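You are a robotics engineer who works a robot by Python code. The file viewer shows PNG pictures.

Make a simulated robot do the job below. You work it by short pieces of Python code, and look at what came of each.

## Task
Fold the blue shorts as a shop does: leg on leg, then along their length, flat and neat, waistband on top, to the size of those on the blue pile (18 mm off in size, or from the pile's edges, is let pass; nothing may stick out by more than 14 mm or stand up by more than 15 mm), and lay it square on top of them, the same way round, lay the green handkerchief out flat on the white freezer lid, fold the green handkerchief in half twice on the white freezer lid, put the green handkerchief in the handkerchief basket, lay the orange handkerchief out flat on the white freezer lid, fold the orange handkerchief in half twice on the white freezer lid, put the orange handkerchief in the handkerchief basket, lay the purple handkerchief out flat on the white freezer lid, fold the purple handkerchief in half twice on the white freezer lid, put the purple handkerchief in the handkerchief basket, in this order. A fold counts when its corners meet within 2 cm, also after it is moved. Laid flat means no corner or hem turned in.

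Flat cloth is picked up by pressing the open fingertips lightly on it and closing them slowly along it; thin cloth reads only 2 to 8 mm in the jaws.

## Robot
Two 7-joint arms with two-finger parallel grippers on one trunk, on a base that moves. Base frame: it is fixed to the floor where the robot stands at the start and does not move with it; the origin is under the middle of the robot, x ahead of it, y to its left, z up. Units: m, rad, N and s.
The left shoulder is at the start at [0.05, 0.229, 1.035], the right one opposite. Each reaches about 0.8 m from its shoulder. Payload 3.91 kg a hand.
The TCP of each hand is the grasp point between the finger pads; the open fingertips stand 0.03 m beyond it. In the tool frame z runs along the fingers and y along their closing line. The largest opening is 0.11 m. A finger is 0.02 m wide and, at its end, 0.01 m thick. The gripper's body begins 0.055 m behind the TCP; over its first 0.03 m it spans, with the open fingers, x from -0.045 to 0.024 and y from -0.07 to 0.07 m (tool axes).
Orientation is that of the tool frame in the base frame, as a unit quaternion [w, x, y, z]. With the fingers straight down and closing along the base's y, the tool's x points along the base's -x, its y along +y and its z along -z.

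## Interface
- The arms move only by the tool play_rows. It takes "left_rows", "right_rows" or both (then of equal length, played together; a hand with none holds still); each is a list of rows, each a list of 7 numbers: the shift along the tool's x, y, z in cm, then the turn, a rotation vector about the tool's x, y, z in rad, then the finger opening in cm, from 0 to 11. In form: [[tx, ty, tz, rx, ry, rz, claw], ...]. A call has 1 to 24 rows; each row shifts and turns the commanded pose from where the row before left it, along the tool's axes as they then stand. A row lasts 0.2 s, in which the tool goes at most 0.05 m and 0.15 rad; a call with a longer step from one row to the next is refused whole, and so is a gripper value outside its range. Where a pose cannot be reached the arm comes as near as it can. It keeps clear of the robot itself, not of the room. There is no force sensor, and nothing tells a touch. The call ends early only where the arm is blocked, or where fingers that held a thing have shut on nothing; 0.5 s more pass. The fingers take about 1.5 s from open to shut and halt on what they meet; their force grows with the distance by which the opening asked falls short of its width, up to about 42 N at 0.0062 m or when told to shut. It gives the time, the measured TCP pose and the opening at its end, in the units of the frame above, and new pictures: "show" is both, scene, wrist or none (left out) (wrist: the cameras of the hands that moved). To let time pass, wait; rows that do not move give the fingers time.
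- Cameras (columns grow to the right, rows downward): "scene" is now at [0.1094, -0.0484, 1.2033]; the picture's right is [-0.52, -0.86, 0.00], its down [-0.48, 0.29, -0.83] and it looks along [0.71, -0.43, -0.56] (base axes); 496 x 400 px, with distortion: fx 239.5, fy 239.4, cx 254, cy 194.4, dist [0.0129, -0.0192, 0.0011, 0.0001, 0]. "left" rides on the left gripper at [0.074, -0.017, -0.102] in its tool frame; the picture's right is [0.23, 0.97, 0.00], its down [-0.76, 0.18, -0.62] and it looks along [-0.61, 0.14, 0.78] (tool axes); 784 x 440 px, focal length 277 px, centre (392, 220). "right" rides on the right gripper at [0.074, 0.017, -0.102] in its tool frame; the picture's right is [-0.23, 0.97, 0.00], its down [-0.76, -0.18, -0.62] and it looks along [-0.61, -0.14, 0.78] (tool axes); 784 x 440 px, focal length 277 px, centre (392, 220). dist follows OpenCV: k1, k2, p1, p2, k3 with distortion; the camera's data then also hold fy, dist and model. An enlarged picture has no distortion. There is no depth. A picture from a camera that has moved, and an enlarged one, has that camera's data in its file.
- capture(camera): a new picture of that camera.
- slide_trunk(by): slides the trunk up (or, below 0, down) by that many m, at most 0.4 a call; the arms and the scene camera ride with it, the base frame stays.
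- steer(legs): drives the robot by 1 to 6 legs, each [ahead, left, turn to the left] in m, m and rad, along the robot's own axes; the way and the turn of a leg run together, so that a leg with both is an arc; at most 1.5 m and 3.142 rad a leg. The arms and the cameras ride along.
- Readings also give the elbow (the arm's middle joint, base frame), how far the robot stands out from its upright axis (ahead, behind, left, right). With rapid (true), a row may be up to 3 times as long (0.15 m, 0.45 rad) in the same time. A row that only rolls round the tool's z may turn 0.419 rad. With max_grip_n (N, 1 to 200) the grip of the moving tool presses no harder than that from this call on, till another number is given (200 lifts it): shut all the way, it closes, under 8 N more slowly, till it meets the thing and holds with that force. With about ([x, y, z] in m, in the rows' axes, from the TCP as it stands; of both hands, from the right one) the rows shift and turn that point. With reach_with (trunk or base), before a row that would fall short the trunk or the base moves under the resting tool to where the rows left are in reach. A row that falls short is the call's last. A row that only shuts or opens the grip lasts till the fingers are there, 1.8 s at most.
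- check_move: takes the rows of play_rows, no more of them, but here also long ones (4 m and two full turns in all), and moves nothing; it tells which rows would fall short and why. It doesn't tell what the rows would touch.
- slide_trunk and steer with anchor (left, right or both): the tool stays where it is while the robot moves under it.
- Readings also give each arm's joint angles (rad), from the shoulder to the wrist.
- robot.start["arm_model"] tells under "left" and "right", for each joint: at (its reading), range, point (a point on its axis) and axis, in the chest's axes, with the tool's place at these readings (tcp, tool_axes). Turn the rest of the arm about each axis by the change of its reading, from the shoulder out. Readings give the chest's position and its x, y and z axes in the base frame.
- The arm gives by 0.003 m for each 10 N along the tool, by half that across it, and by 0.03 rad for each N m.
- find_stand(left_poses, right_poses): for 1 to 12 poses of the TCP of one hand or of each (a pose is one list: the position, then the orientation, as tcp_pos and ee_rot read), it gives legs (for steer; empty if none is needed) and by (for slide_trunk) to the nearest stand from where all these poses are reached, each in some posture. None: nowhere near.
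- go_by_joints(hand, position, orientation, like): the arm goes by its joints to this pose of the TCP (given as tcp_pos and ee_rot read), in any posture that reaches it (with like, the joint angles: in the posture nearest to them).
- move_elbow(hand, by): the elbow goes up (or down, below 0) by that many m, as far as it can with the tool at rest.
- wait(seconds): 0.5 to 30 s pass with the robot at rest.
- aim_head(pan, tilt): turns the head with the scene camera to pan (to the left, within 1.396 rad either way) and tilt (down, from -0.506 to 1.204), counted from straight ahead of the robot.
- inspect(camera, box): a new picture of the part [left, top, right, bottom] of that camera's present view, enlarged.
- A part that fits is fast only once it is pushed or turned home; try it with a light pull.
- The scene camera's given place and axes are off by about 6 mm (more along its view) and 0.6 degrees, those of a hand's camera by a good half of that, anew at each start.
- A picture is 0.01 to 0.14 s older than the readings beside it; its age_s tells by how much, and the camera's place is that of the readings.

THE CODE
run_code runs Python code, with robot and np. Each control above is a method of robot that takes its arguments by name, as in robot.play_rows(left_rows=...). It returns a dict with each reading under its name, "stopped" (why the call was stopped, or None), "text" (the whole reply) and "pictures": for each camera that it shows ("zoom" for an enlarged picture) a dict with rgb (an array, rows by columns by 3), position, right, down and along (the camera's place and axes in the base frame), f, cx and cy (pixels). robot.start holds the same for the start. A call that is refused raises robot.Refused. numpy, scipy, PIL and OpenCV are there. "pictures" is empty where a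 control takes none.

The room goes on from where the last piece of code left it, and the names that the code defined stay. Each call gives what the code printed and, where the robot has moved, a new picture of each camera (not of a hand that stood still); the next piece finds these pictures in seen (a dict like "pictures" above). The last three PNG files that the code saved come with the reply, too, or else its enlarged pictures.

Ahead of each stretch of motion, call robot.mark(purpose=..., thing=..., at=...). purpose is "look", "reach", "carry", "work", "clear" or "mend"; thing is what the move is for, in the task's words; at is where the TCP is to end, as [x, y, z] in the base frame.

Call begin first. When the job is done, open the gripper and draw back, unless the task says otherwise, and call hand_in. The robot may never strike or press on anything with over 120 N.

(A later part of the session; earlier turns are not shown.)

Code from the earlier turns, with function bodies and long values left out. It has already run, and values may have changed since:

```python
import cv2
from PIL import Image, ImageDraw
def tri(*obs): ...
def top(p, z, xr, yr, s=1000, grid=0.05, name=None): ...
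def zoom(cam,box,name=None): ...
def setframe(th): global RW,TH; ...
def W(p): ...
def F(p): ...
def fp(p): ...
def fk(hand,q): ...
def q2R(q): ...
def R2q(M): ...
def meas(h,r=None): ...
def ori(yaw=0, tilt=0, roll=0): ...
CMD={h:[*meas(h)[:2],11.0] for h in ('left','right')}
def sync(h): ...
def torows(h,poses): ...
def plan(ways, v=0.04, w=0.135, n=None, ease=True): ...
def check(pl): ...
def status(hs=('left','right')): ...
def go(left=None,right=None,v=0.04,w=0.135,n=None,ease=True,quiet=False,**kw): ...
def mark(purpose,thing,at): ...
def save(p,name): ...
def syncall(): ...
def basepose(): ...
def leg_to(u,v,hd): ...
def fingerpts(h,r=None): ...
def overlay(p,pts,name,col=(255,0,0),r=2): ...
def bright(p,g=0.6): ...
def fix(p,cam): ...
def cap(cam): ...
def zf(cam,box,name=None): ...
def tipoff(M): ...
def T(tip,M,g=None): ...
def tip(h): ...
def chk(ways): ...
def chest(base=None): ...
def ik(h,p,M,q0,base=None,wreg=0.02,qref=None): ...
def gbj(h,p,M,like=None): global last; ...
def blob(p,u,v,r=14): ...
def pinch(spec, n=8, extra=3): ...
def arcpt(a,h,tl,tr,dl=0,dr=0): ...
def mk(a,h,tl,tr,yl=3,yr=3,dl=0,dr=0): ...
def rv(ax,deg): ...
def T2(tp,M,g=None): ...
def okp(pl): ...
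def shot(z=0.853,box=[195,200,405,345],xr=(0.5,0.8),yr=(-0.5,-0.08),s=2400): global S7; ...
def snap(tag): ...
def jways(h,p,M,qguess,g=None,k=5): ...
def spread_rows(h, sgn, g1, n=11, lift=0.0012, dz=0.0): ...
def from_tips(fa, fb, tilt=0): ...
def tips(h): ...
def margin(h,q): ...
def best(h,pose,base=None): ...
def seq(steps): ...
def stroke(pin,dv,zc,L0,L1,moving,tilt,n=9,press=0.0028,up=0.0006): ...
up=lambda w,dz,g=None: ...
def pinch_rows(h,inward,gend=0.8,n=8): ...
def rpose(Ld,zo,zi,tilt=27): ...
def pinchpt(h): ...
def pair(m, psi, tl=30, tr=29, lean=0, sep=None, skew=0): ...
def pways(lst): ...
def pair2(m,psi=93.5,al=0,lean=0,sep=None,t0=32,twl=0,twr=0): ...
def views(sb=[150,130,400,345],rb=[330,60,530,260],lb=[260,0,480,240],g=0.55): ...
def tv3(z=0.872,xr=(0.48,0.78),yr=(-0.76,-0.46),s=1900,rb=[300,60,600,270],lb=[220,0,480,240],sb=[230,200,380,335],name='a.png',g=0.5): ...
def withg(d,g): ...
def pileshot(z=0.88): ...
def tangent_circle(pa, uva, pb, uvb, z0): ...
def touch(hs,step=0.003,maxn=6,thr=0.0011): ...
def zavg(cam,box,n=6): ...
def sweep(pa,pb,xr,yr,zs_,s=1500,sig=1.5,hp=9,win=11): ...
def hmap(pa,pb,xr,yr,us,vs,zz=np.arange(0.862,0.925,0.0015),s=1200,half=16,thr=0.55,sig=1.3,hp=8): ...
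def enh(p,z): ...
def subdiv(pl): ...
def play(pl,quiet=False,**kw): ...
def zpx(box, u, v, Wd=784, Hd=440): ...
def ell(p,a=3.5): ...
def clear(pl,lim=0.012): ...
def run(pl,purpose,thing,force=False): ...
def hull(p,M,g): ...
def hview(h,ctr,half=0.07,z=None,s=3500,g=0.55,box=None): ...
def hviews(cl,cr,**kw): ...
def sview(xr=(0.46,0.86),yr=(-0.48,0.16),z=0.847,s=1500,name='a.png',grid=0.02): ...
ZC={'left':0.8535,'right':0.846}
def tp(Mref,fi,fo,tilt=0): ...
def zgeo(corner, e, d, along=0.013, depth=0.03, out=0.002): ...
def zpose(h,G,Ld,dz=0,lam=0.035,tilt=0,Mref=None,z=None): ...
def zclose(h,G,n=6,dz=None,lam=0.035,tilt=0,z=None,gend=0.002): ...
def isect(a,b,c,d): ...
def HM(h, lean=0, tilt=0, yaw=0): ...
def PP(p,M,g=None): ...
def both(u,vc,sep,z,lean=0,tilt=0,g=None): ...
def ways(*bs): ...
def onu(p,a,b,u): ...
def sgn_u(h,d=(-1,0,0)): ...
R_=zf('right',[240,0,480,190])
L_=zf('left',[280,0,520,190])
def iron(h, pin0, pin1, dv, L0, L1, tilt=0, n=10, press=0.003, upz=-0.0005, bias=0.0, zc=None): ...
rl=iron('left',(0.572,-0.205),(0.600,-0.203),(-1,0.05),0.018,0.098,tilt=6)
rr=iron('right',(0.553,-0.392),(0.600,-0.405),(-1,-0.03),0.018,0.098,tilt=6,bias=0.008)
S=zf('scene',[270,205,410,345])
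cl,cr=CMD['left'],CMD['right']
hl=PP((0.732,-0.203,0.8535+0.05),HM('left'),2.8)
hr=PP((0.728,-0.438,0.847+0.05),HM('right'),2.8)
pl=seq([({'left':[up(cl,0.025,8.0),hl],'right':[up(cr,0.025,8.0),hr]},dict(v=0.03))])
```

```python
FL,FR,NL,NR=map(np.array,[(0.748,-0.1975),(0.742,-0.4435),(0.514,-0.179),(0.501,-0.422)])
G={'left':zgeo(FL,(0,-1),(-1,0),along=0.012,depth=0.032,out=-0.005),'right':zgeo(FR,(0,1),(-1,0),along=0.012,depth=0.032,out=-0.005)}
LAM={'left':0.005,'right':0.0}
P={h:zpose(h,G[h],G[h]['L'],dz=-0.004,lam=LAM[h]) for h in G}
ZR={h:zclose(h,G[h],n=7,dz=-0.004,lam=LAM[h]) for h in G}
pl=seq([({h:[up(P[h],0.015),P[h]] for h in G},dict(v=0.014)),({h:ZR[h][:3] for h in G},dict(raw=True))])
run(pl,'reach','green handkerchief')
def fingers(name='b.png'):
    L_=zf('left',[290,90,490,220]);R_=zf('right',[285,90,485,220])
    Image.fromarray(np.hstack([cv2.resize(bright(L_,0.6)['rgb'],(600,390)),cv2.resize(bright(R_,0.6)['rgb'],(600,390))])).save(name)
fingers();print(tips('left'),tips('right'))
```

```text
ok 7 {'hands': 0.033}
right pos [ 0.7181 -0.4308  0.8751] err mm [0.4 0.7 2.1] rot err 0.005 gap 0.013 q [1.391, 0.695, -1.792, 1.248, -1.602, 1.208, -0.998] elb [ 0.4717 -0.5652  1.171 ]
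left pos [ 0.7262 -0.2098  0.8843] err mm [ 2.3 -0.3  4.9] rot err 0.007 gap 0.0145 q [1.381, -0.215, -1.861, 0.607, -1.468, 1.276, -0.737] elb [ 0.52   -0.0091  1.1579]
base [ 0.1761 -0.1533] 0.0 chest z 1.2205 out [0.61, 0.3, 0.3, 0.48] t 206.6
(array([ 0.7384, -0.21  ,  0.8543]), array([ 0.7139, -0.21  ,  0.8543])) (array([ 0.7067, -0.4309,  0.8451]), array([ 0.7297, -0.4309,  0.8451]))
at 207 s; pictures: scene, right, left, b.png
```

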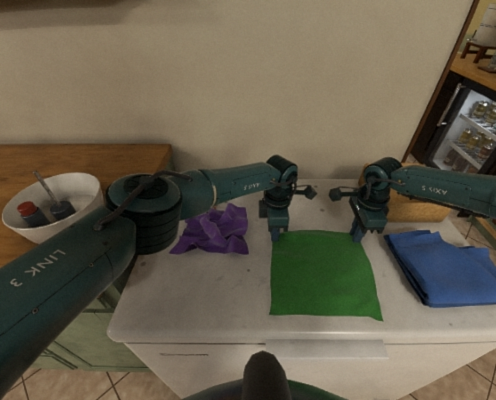

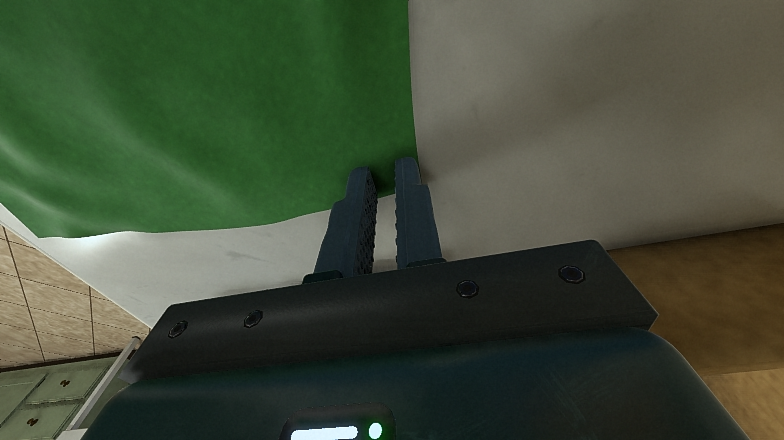

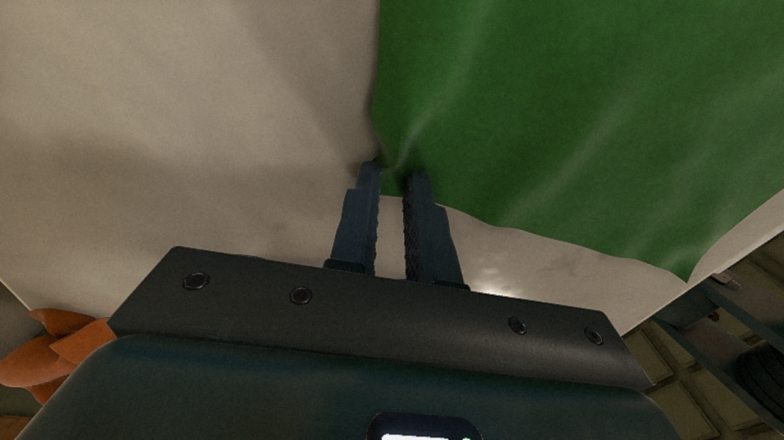

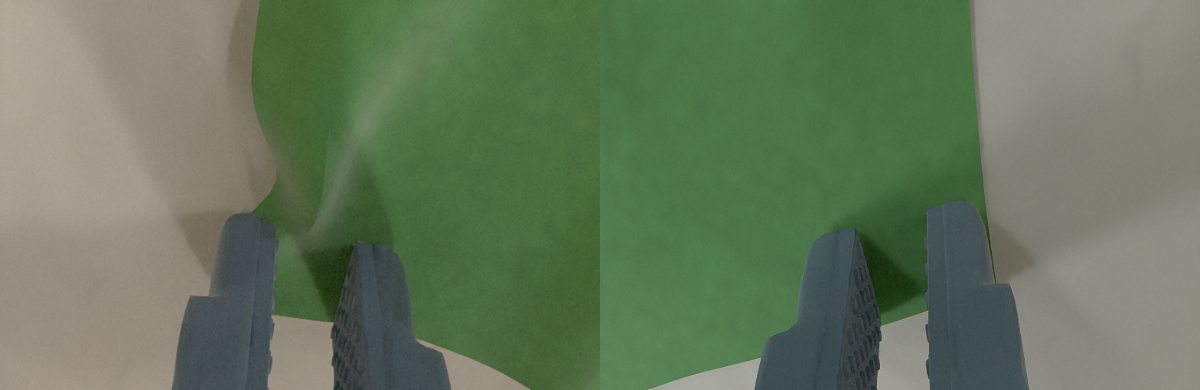

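```python
FR2=np.array([0.739,-0.4435])
G['right']=zgeo(FR2,(0,1),(-1,0),along=0.012,depth=0.036,out=-0.005)
Pr=zpose('right',G['right'],G['right']['L'],dz=-0.0068,lam=-0.004)
c=CMD['right']
rr=[up(c,0.004),up(c,0.007,2.0),up(Pr,0.010),up(Pr,0.005),Pr]
zr=zclose('right',G['right'],n=8,dz=-0.0068,lam=-0.004)
rl=ZR['left'][3:]+[ZR['left'][-1]]*4
pl={'left':rl,'right':rr+zr[:3]}
run(pl,'reach','green handkerchief')
fingers();print(tips('left'),tips('right'))
```

```text
ok 8 {'hands': 0.032}
left pos [ 0.7197 -0.2098  0.8842] err mm [ 2.6 -0.3  4.7] rot err 0.006 gap 0.0072 q [1.389, -0.19, -1.866, 0.674, -1.475, 1.267, -0.691] elb [ 0.5226 -0.0008  1.1612]
right pos [ 0.7138 -0.4313  0.8749] err mm [1.2 0.2 4.6] rot err 0.002 gap 0.018 q [1.388, 0.71, -1.789, 1.272, -1.607, 1.204, -0.991] elb [ 0.4689 -0.5693  1.1711]
base [ 0.1761 -0.1533] 0.0 chest z 1.2204 out [0.6, 0.3, 0.3, 0.48] t 208.5
(array([ 0.7283, -0.21  ,  0.8542]), array([ 0.7111, -0.21  ,  0.8542])) (array([ 0.7   , -0.4312,  0.8448]), array([ 0.728 , -0.4312,  0.845 ]))
at 209 s; pictures: scene, right, left, b.png
```

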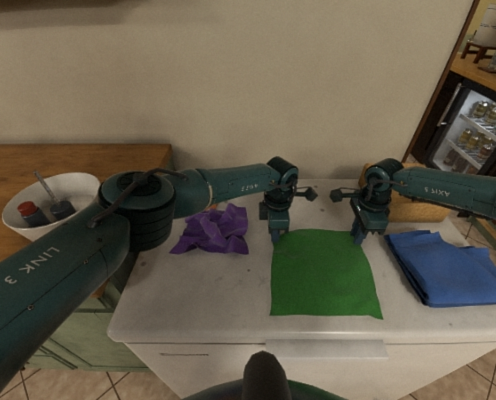

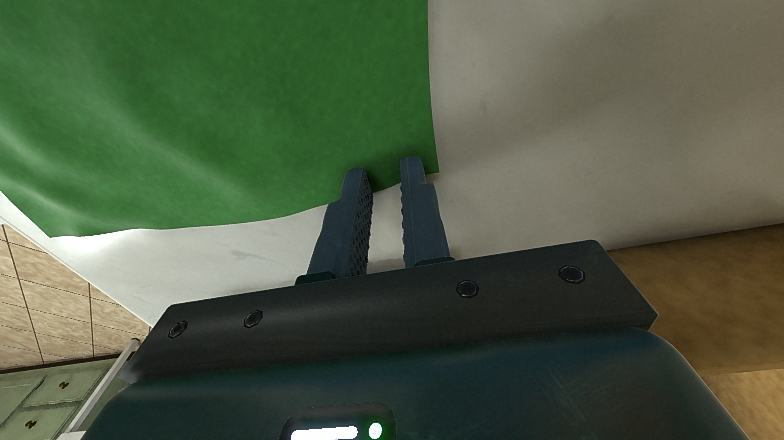

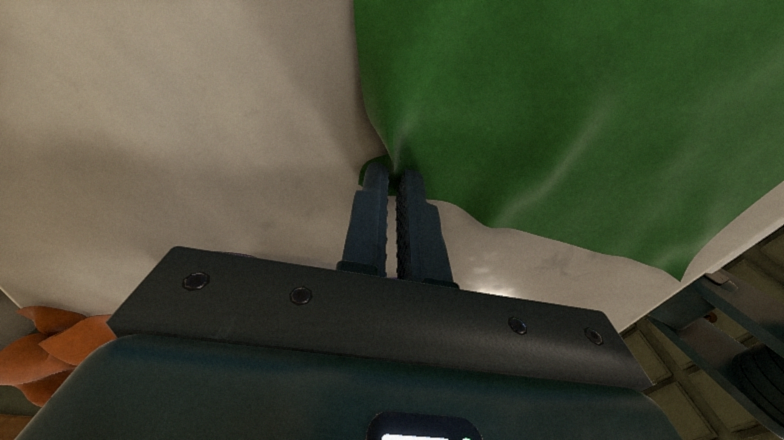

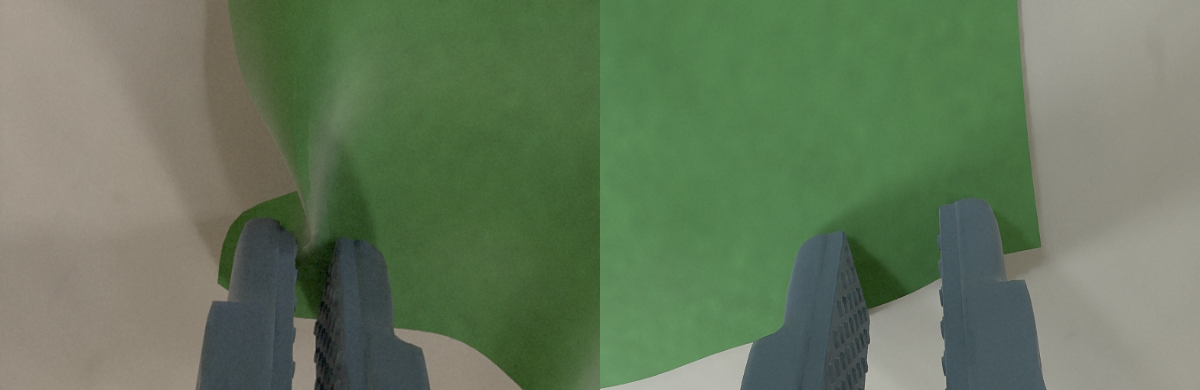

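```python
FR2=np.array([0.741,-0.4435])
G['right']=zgeo(FR2,(0,1),(-1,0),along=0.012,depth=0.036,out=-0.004)
a=zpose('right',G['right'],G['right']['L'],dz=-0.001,lam=-0.01)
Pr=zpose('right',G['right'],G['right']['L'],dz=-0.0062,lam=0.017)
zr=zclose('right',G['right'],n=8,dz=-0.0062,lam=0.017)
c=CMD['right']
pl={'right':[up(c,0.005,2.2),up(a,0.001),a,Pr]+zr[:3]}
run(pl,'mend','green handkerchief')
fingers();print(tips('left'),tips('right'))
```

```text
ok 7 {'hands': 0.032}
right pos [ 0.7173 -0.4314  0.875 ] err mm [1.7 0.1 4.5] rot err 0.009 gap 0.0191 q [1.407, 0.691, -1.82, 1.237, -1.567, 1.203, -1.012] elb [ 0.4735 -0.5644  1.1741]
base [ 0.1761 -0.1533] 0.0 chest z 1.2198 out [0.6, 0.3, 0.3, 0.48] t 210.1
(array([ 0.7283, -0.21  ,  0.8542]), array([ 0.7111, -0.21  ,  0.8542])) (array([ 0.7024, -0.4313,  0.8451]), array([ 0.7315, -0.4313,  0.8449]))
at 210 s; pictures: scene, right, b.png
```

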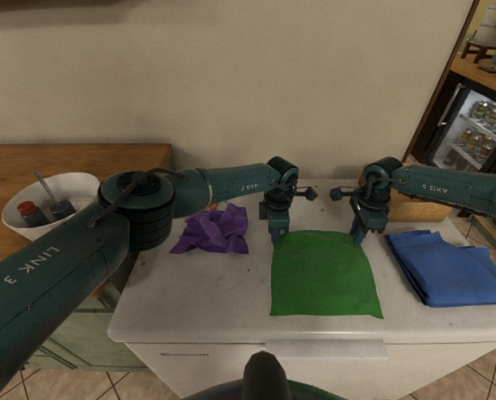

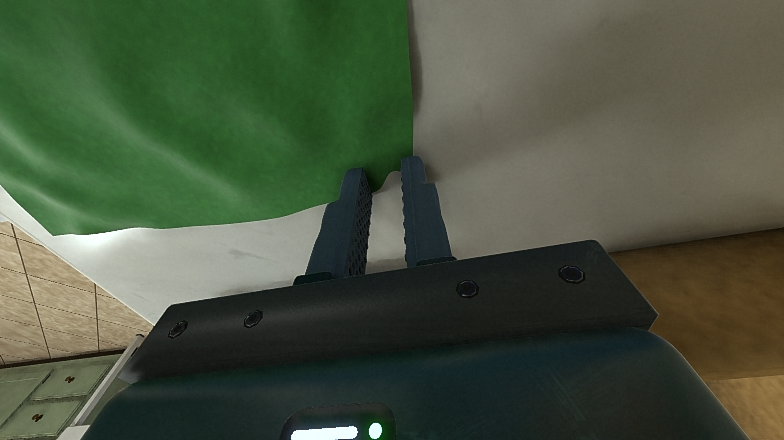

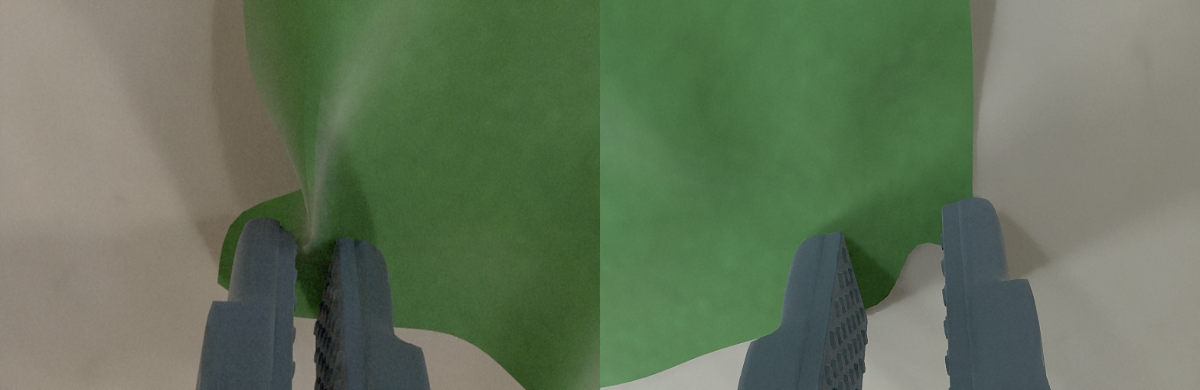

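```python
zr=zclose('right',G['right'],n=8,dz=-0.0062,lam=0.012)
mark('reach','green handkerchief',zr[-1][0]);play({'right':zr[3:]})
fingers();print(tips('left'),tips('right'))
sview(xr=(0.46,0.86),yr=(-0.50,-0.12),s=1600,name='a.png');
```

```text
right pos [ 0.707  -0.4312  0.875 ] err mm [0.6 0.3 4.3] rot err 0.004 gap 0.0 q [1.41, 0.719, -1.824, 1.297, -1.585, 1.199, -0.977] elb [ 0.4676 -0.572   1.1749]
base [ 0.176  -0.1533] 0.0 chest z 1.2198 out [0.6, 0.3, 0.3, 0.49] t 211.9
(array([ 0.7283, -0.21  ,  0.8542]), array([ 0.7111, -0.21  ,  0.8542])) (array([ 0.7017, -0.4311,  0.8451]), array([ 0.7117, -0.4311,  0.8449]))
at 212 s; pictures: scene, right, b.png, a.png
```

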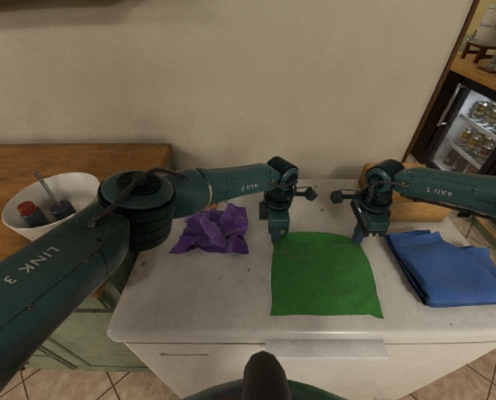

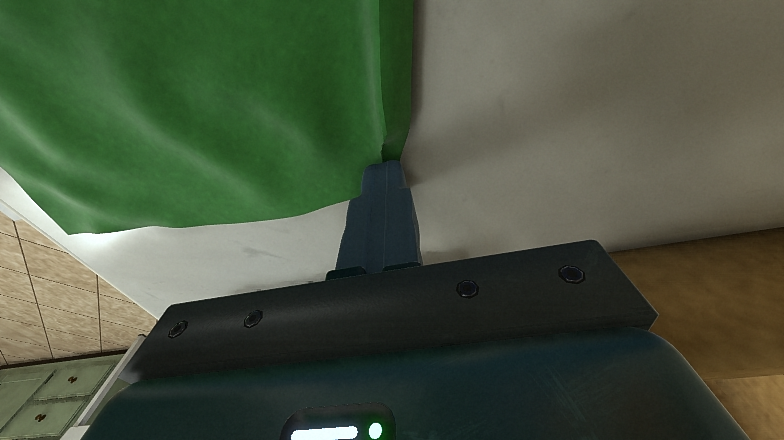

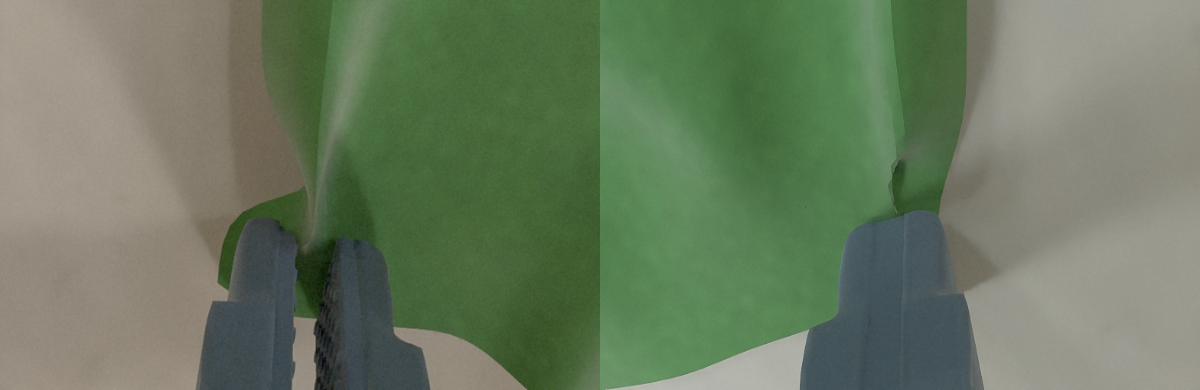

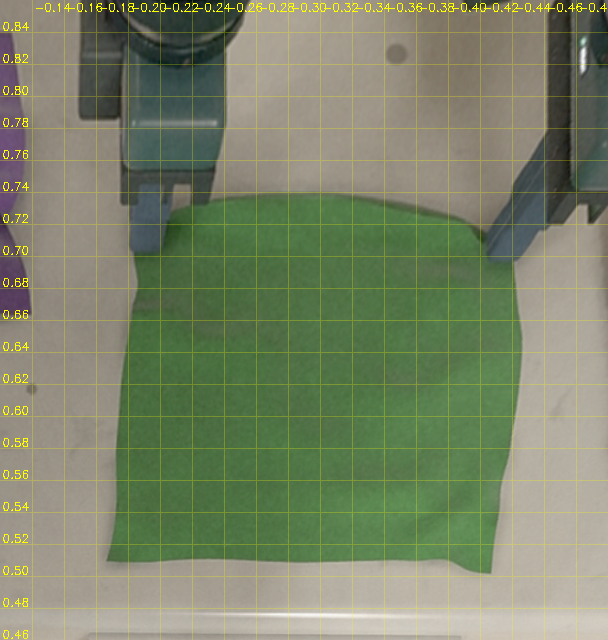

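```python
G['right']=zgeo(FR2,(0,1),(-1,0),along=0.025,depth=0.036,out=-0.004)
Pr=zpose('right',G['right'],G['right']['L'],dz=-0.0062,lam=0.014)
c=CMD['right']
pl=plan({'right':[up(c,0.016,0.8),up(Pr,0.026)]},n=5)
run(pl,'mend','green handkerchief')
hviews((0.72,-0.22),(0.72,-0.42),half=0.05,s=5000);fingers('a.png')
```

```text
ok 5 {'hands': 0.024}
right pos [ 0.7216 -0.4192  0.8967] err mm [ 0.2 -0.7  0.2] rot err 0.005 gap 0.0322 q [1.442, 0.677, -1.803, 1.257, -1.562, 1.251, -0.983] elb [ 0.4777 -0.5608  1.1832]
base [ 0.176  -0.1533] 0.0 chest z 1.2198 out [0.6, 0.3, 0.3, 0.48] t 214.0
at 214 s; pictures: scene, right, b.png, a.png
```

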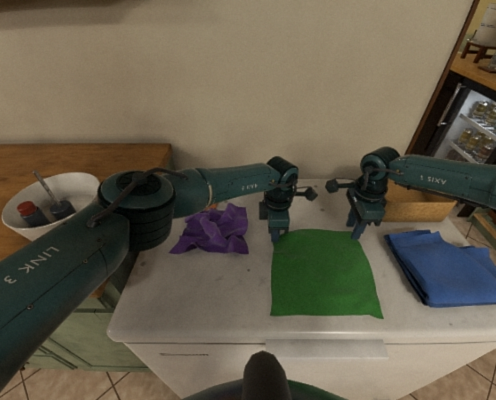

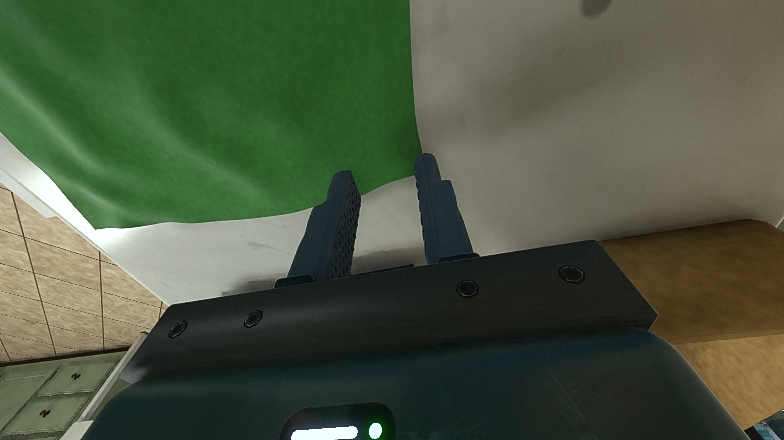

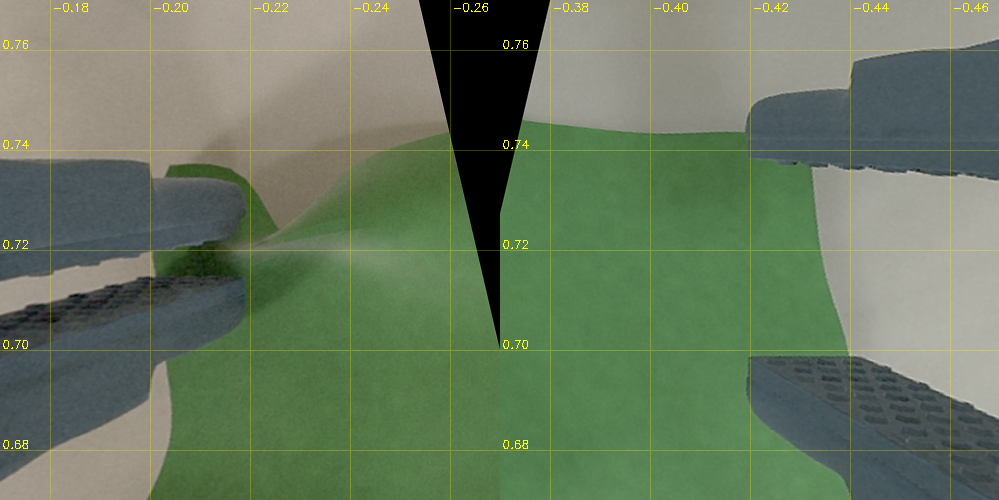

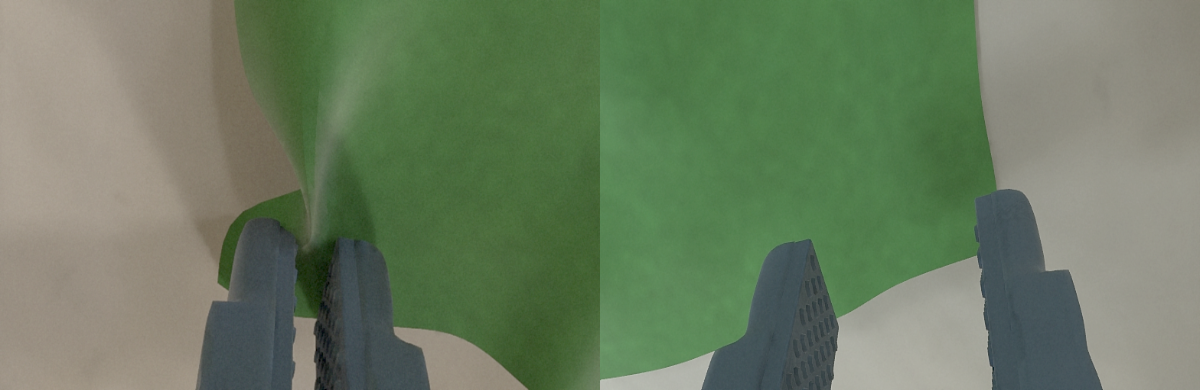

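```python
G['right']=zgeo((0.744,-0.434),(0,1),(-1,0),along=0.023,depth=0.039,out=-0.006)
Pr=zpose('right',G['right'],G['right']['L'],dz=-0.0062,lam=0.013)
zr=zclose('right',G['right'],n=8,dz=-0.0062,lam=0.013)
pl=seq([({'right':[up(Pr,0.012),Pr]},dict(n=3)),({'right':zr[:4]},dict(raw=True))])
run(pl,'reach','green handkerchief')
fingers();print(tips('right'))
```

```text
ok 7 {'hands': 0.012}
right pos [ 0.7151 -0.4109  0.8749] err mm [1.4 0.1 4.3] rot err 0.005 gap 0.0151 q [1.401, 0.661, -1.812, 1.26, -1.588, 1.21, -0.955] elb [ 0.4781 -0.5566  1.172 ]
base [ 0.1761 -0.1533] 0.0 chest z 1.2198 out [0.6, 0.3, 0.3, 0.47] t 215.7
(array([ 0.7023, -0.4108,  0.845 ]), array([ 0.7274, -0.4109,  0.8448]))
at 216 s; pictures: scene, right, b.png
```

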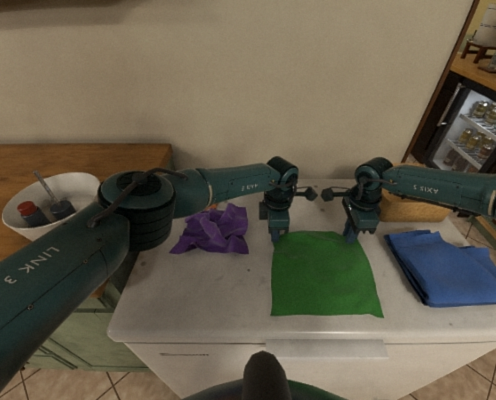

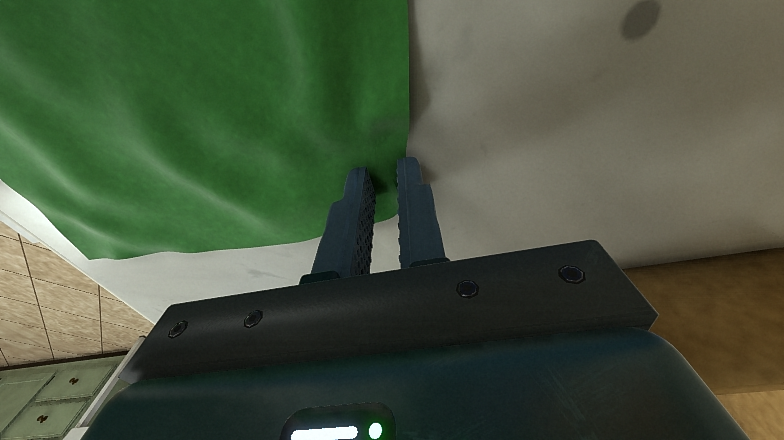

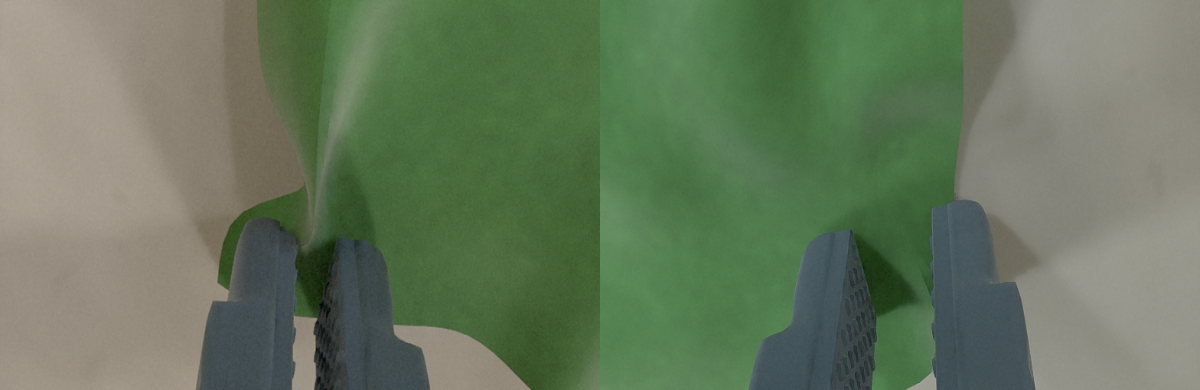

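```python
R_=zf('right',[325,140,455,230]);save(bright(R_,0.5),'a.png')
S=zf('scene',[320,215,385,265]);save(bright(S,0.5),'b.png')
R_=zf('right',[60,0,460,290]);save(bright(R_,0.6),'c.png')
```

```text
at 216 s; pictures: a.png, b.png, c.png
```

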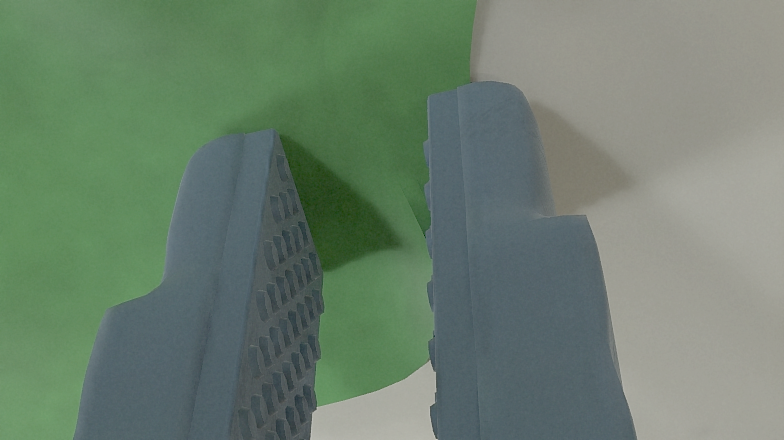

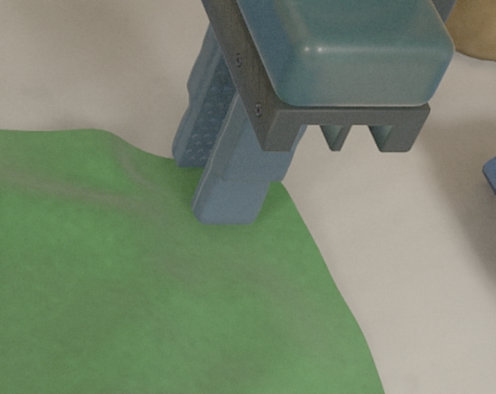

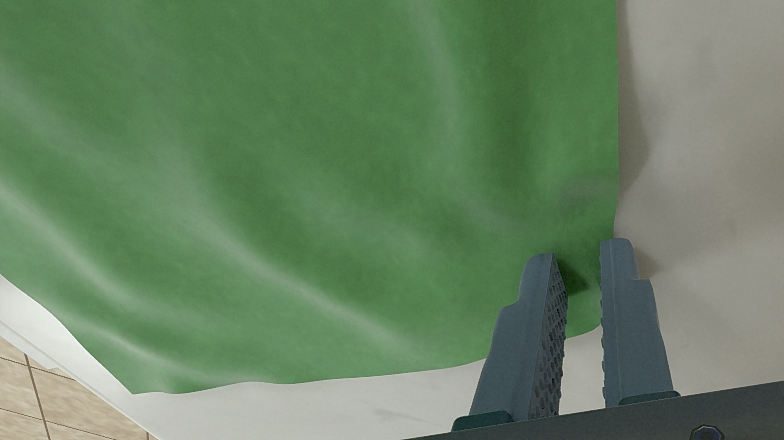

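```python
zr=zclose('right',G['right'],n=8,dz=-0.0062,lam=0.006)
mark('reach','green handkerchief',zr[-1][0]);play({'right':zr[4:]})
fingers();print(tips('right'))
R_=zf('right',[60,0,460,290]);save(bright(R_,0.6),'c.png')
```

```text
right pos [ 0.7075 -0.4111  0.8749] err mm [ 1.3 -0.1  4.1] rot err 0.006 gap 0.0017 q [1.405, 0.688, -1.817, 1.312, -1.607, 1.199, -0.925] elb [ 0.4732 -0.5635  1.1739]
base [ 0.1761 -0.1533] 0.0 chest z 1.2198 out [0.6, 0.3, 0.3, 0.48] t 216.8
(array([ 0.7017, -0.4111,  0.8449]), array([ 0.7134, -0.4111,  0.8449]))
at 217 s; pictures: scene, right, b.png, c.png
```

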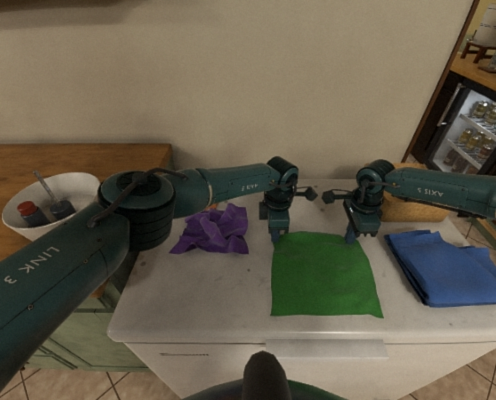

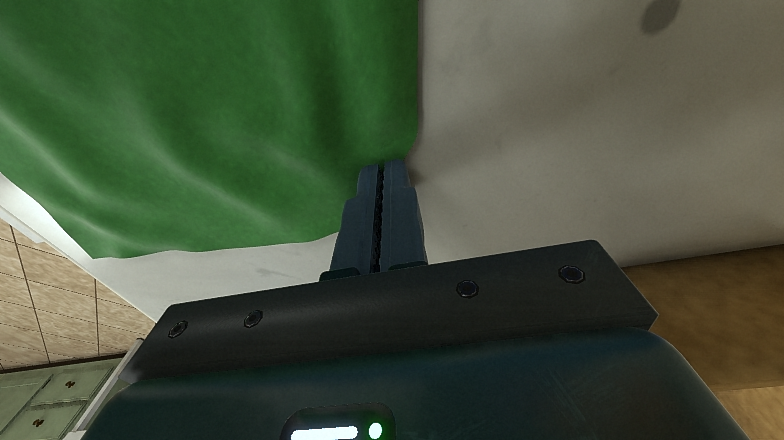

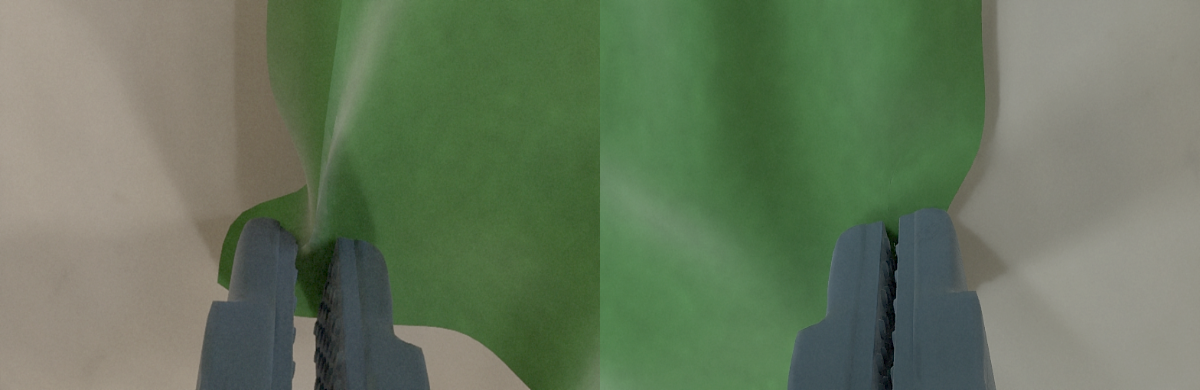

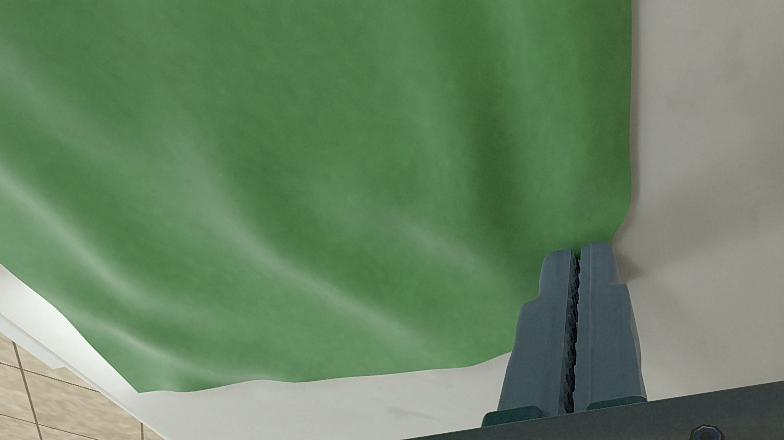

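```python
def arc(h,p0,p1,pts,leans,tilt=0,z0=None):
    # p0: fingertips now, p1: where they are to land; pts: (fraction of the way, height)
    z0=ZC[h] if z0 is None else z0
    return [PP((*(np.array(p0)*(1-s)+np.array(p1)*s),z0+hh),HM(h,ln,tilt),0.0) for (s,hh),ln in zip(pts,leans)]
pts=[(0.15,0.036),(0.5,0.068),(0.76,0.047),(0.90,0.022)];ln=[8,22,32,32]
w={'left':arc('left',(0.719,-0.21),(0.546,-0.193),pts,ln),'right':arc('right',(0.7075,-0.411),(0.5425,-0.397),pts,ln)}
pl=plan(w,v=0.02)
run(pl,'work','green handkerchief')
sview(xr=(0.46,0.76),yr=(-0.48,-0.12),s=1800,name='a.png');fingers()
```

```text
ok 11 {'hands': 0.014}
left pos [ 0.5484 -0.1953  0.8999] err mm [ 1.  -0.6 -1. ] rot err 0.007 gap 0.0017 q [1.618, -0.059, -2.149, 1.909, -2.251, 1.304, 0.646] elb [0.5364 0.0413 1.224 ]
right pos [ 0.5434 -0.3985  0.8949] err mm [ 0.3 -0.1  0.5] rot err 0.003 gap 0.0017 q [1.299, 1.173, -1.986, 2.351, -2.754, 1.122, -0.01] elb [ 0.3553 -0.6594  1.1758]
base [ 0.176  -0.1533] 0.0 chest z 1.2202 out [0.42, 0.3, 0.3, 0.57] t 220.2
at 220 s; pictures: scene, right, left, a.png, b.png
```

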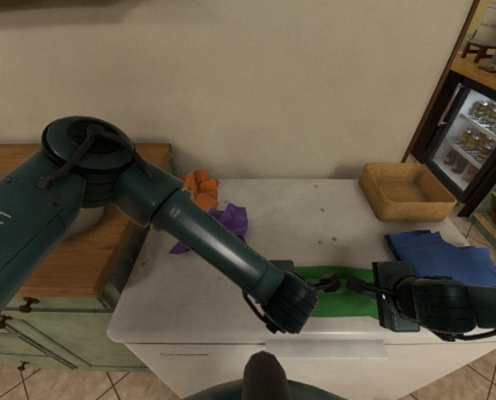

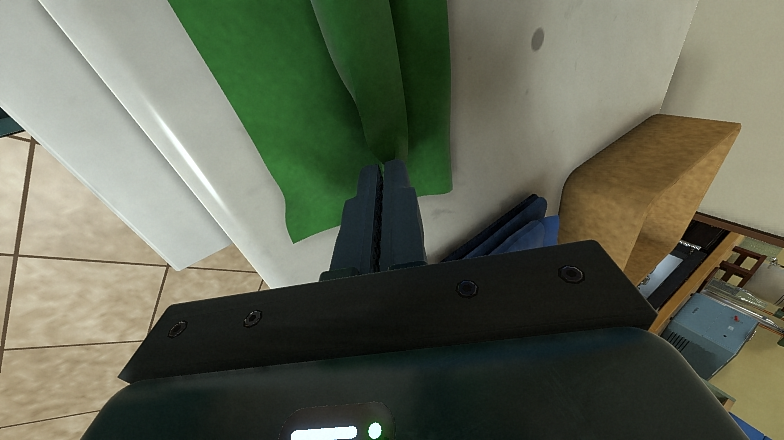

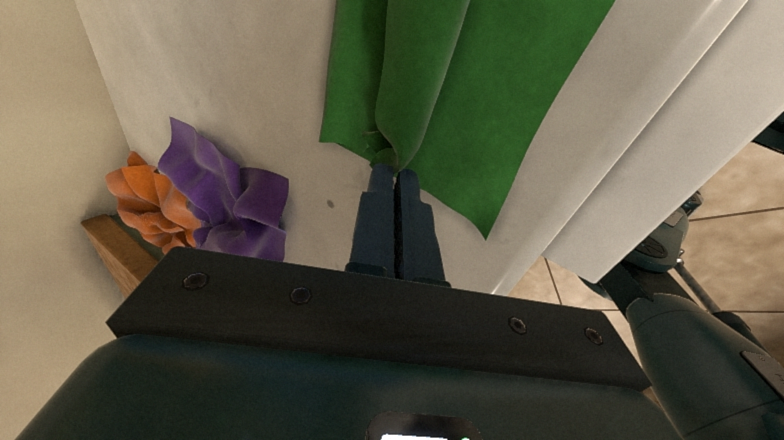

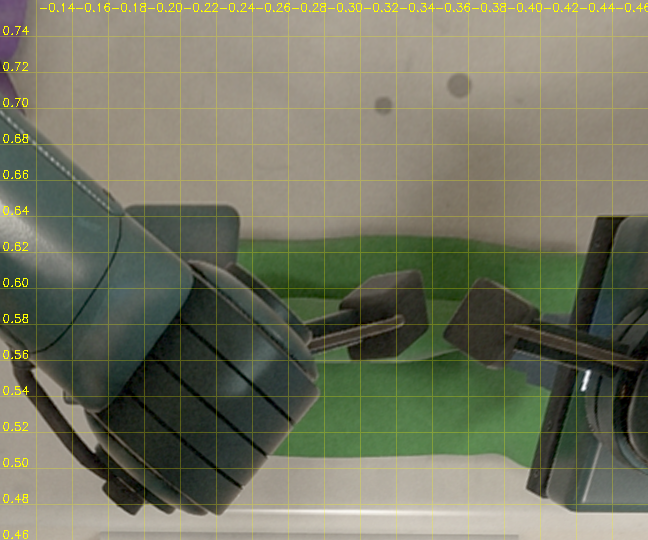

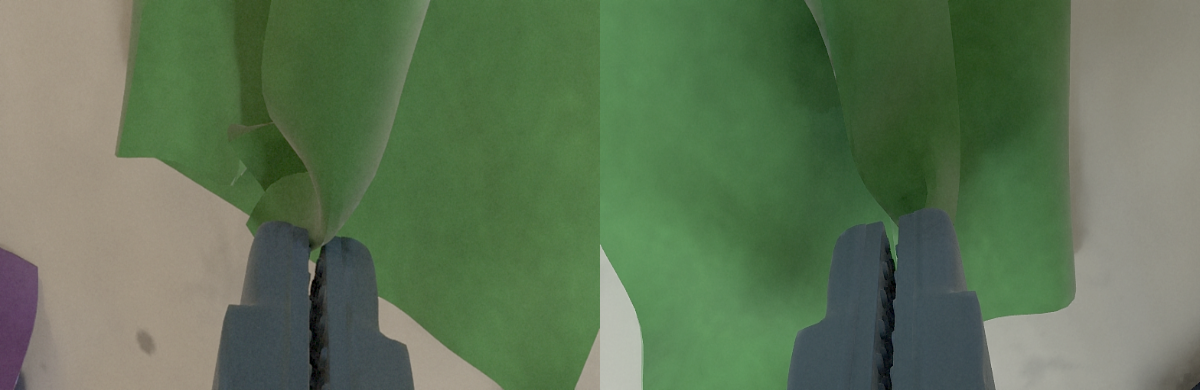

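```python
w={'left':arc('left',(0.719,-0.21),(0.545,-0.193),[(0.96,0.013),(1,0.008)],[27,22]),'right':arc('right',(0.7075,-0.411),(0.541,-0.398),[(0.96,0.013),(1,0.007)],[27,22])}
pl=plan(w,n=3);run(pl,'work','green handkerchief')
def open_rows(h,fixed_dir,g1,n=5,shift=(0,0,0)):
    # open with the finger on the side fixed_dir staying put
    p0,M,g0=CMD[h];y=M[:,1]*(1 if M[:,1]@np.array(fixed_dir,float)<0 else -1)
    return [(p0+y*(g1-g0)/200*i/n+np.array(shift)*i/n,M,g0+(g1-g0)*i/n) for i in range(1,n+1)]
pl={h:open_rows(h,(-1,0,0),3.6,n=5,shift=(-0.003,0,0)) for h in ('left','right')}
run(pl,'clear','green handkerchief')
fingers();sview(xr=(0.46,0.76),yr=(-0.48,-0.12),s=1800,name='a.png');
```

```text
ok 3 {'hands': 0.016}
left pos [ 0.5346 -0.1926  0.8877] err mm [ 0.8  0.4 -1.6] rot err 0.003 gap 0.0017 q [1.59, -0.009, -2.114, 1.887, -2.117, 1.216, 0.529] elb [0.5384 0.0568 1.2161]
right pos [ 0.5298 -0.3975  0.8825] err mm [0.  0.5 0.7] rot err 0.007 gap 0.0017 q [1.328, 1.148, -1.981, 2.311, -2.517, 1.117, -0.112] elb [ 0.3636 -0.6558  1.1782]
base [ 0.176  -0.1533] 0.0 chest z 1.2202 out [0.42, 0.3, 0.3, 0.57] t 222.1
ok 5 {'hands': 0.016}
left pos [ 0.5479 -0.1925  0.8947] err mm [ 0.5  0.5 -1.4] rot err 0.005 gap 0.0362 q [1.62, 0.0, -2.11, 1.864, -2.082, 1.19, 0.49] elb [0.5387 0.0589 1.2251]
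right pos [ 0.5431 -0.398   0.8881] err mm [-0.4  0.  -0.5] rot err 0.006 gap 0.0357 q [1.351, 1.138, -1.96, 2.283, -2.463, 1.115, -0.147] elb [ 0.3674 -0.6544  1.1802]
base [ 0.176  -0.1533] 0.0 chest z 1.2197 out [0.42, 0.3, 0.3, 0.57] t 223.5
at 224 s; pictures: scene, right, left, b.png, a.png
```

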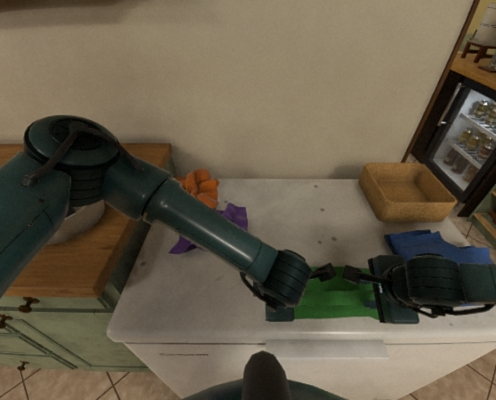

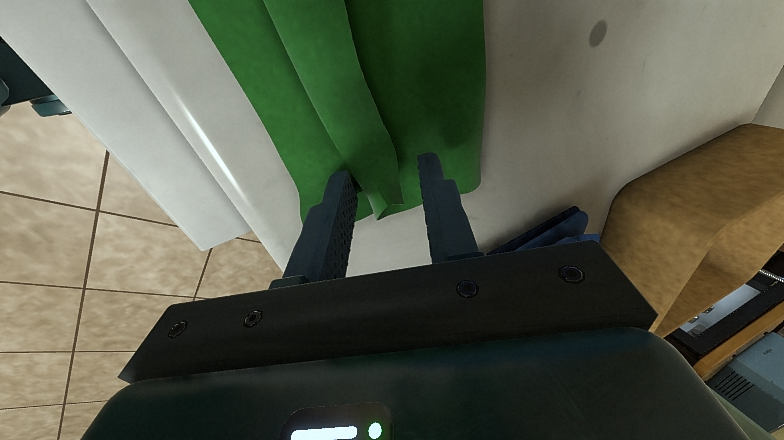

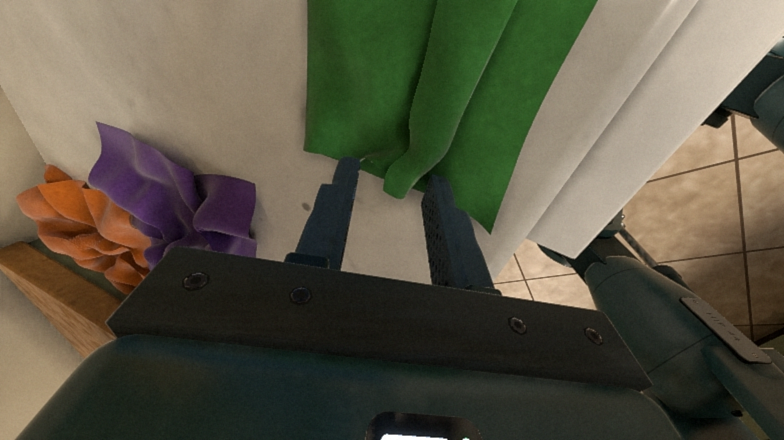

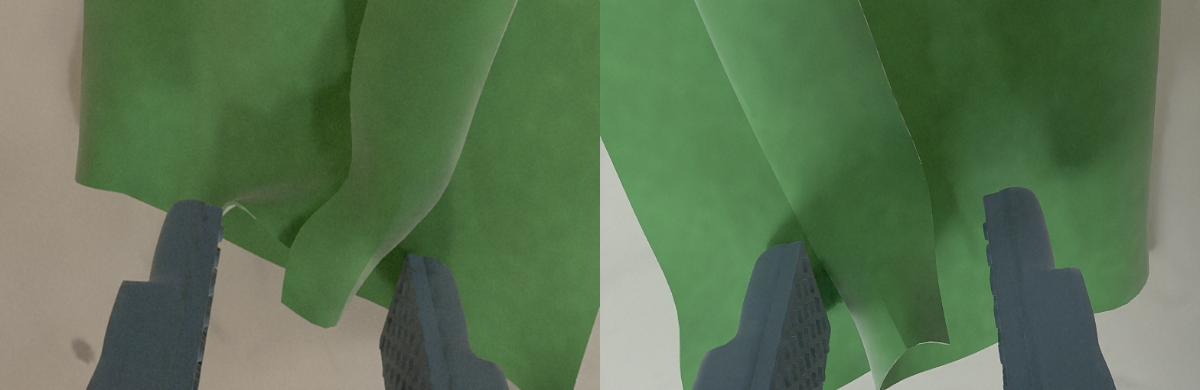

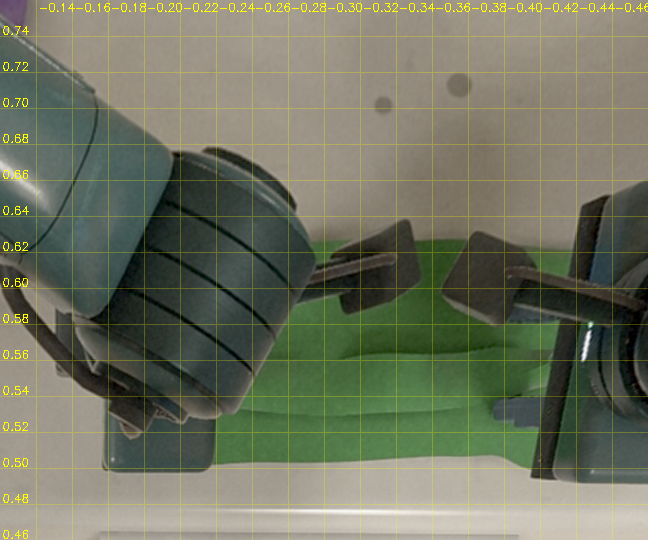

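```python
CMDs={h:list(CMD[h]) for h in CMD}
rl=iron('left',(0.608,-0.213),(0.608,-0.213),(-1,0.07),0.016,0.112,tilt=8,n=11,zc=0.8545)
rr=iron('right',(0.604,-0.394),(0.604,-0.394),(-1,-0.03),0.016,0.110,tilt=8,n=11,bias=0.010,zc=0.8475)
pl=seq([({'left':[up(CMD['left'],0.028,3.0),up(rl[0],0.028),rl[0]],'right':[up(CMD['right'],0.028,3.0),up(rr[0],0.028),rr[0]]},dict(v=0.02,n=9)),({'left':rl[1:],'right':rr[1:]},dict(raw=True))])
run(pl,'work','green handkerchief')
sview(xr=(0.46,0.76),yr=(-0.48,-0.12),s=1800,name='a.png')
hviews((0.555,-0.22),(0.555,-0.39),half=0.075,s=3300)
```

```text
ok 20 {'hands': 0.016}
right pos [ 0.5504 -0.3989  0.8785] err mm [0.3 0.9 1.3] rot err 0.003 gap 0.1006 q [1.417, 1.063, -1.915, 1.983, -1.73, 1.077, -0.663] elb [ 0.3899 -0.6436  1.188 ]
left pos [ 0.5556 -0.2054  0.8852] err mm [ 2.5 -0.4  1.5] rot err 0.013 gap 0.1018 q [1.503, 0.126, -1.969, 1.646, -1.651, 1.03, -0.096] elb [0.5373 0.0966 1.1922]
base [ 0.1761 -0.1533] 0.0 chest z 1.2206 out [0.45, 0.3, 0.31, 0.56] t 227.9
at 228 s; pictures: scene, right, left, a.png, b.png
```

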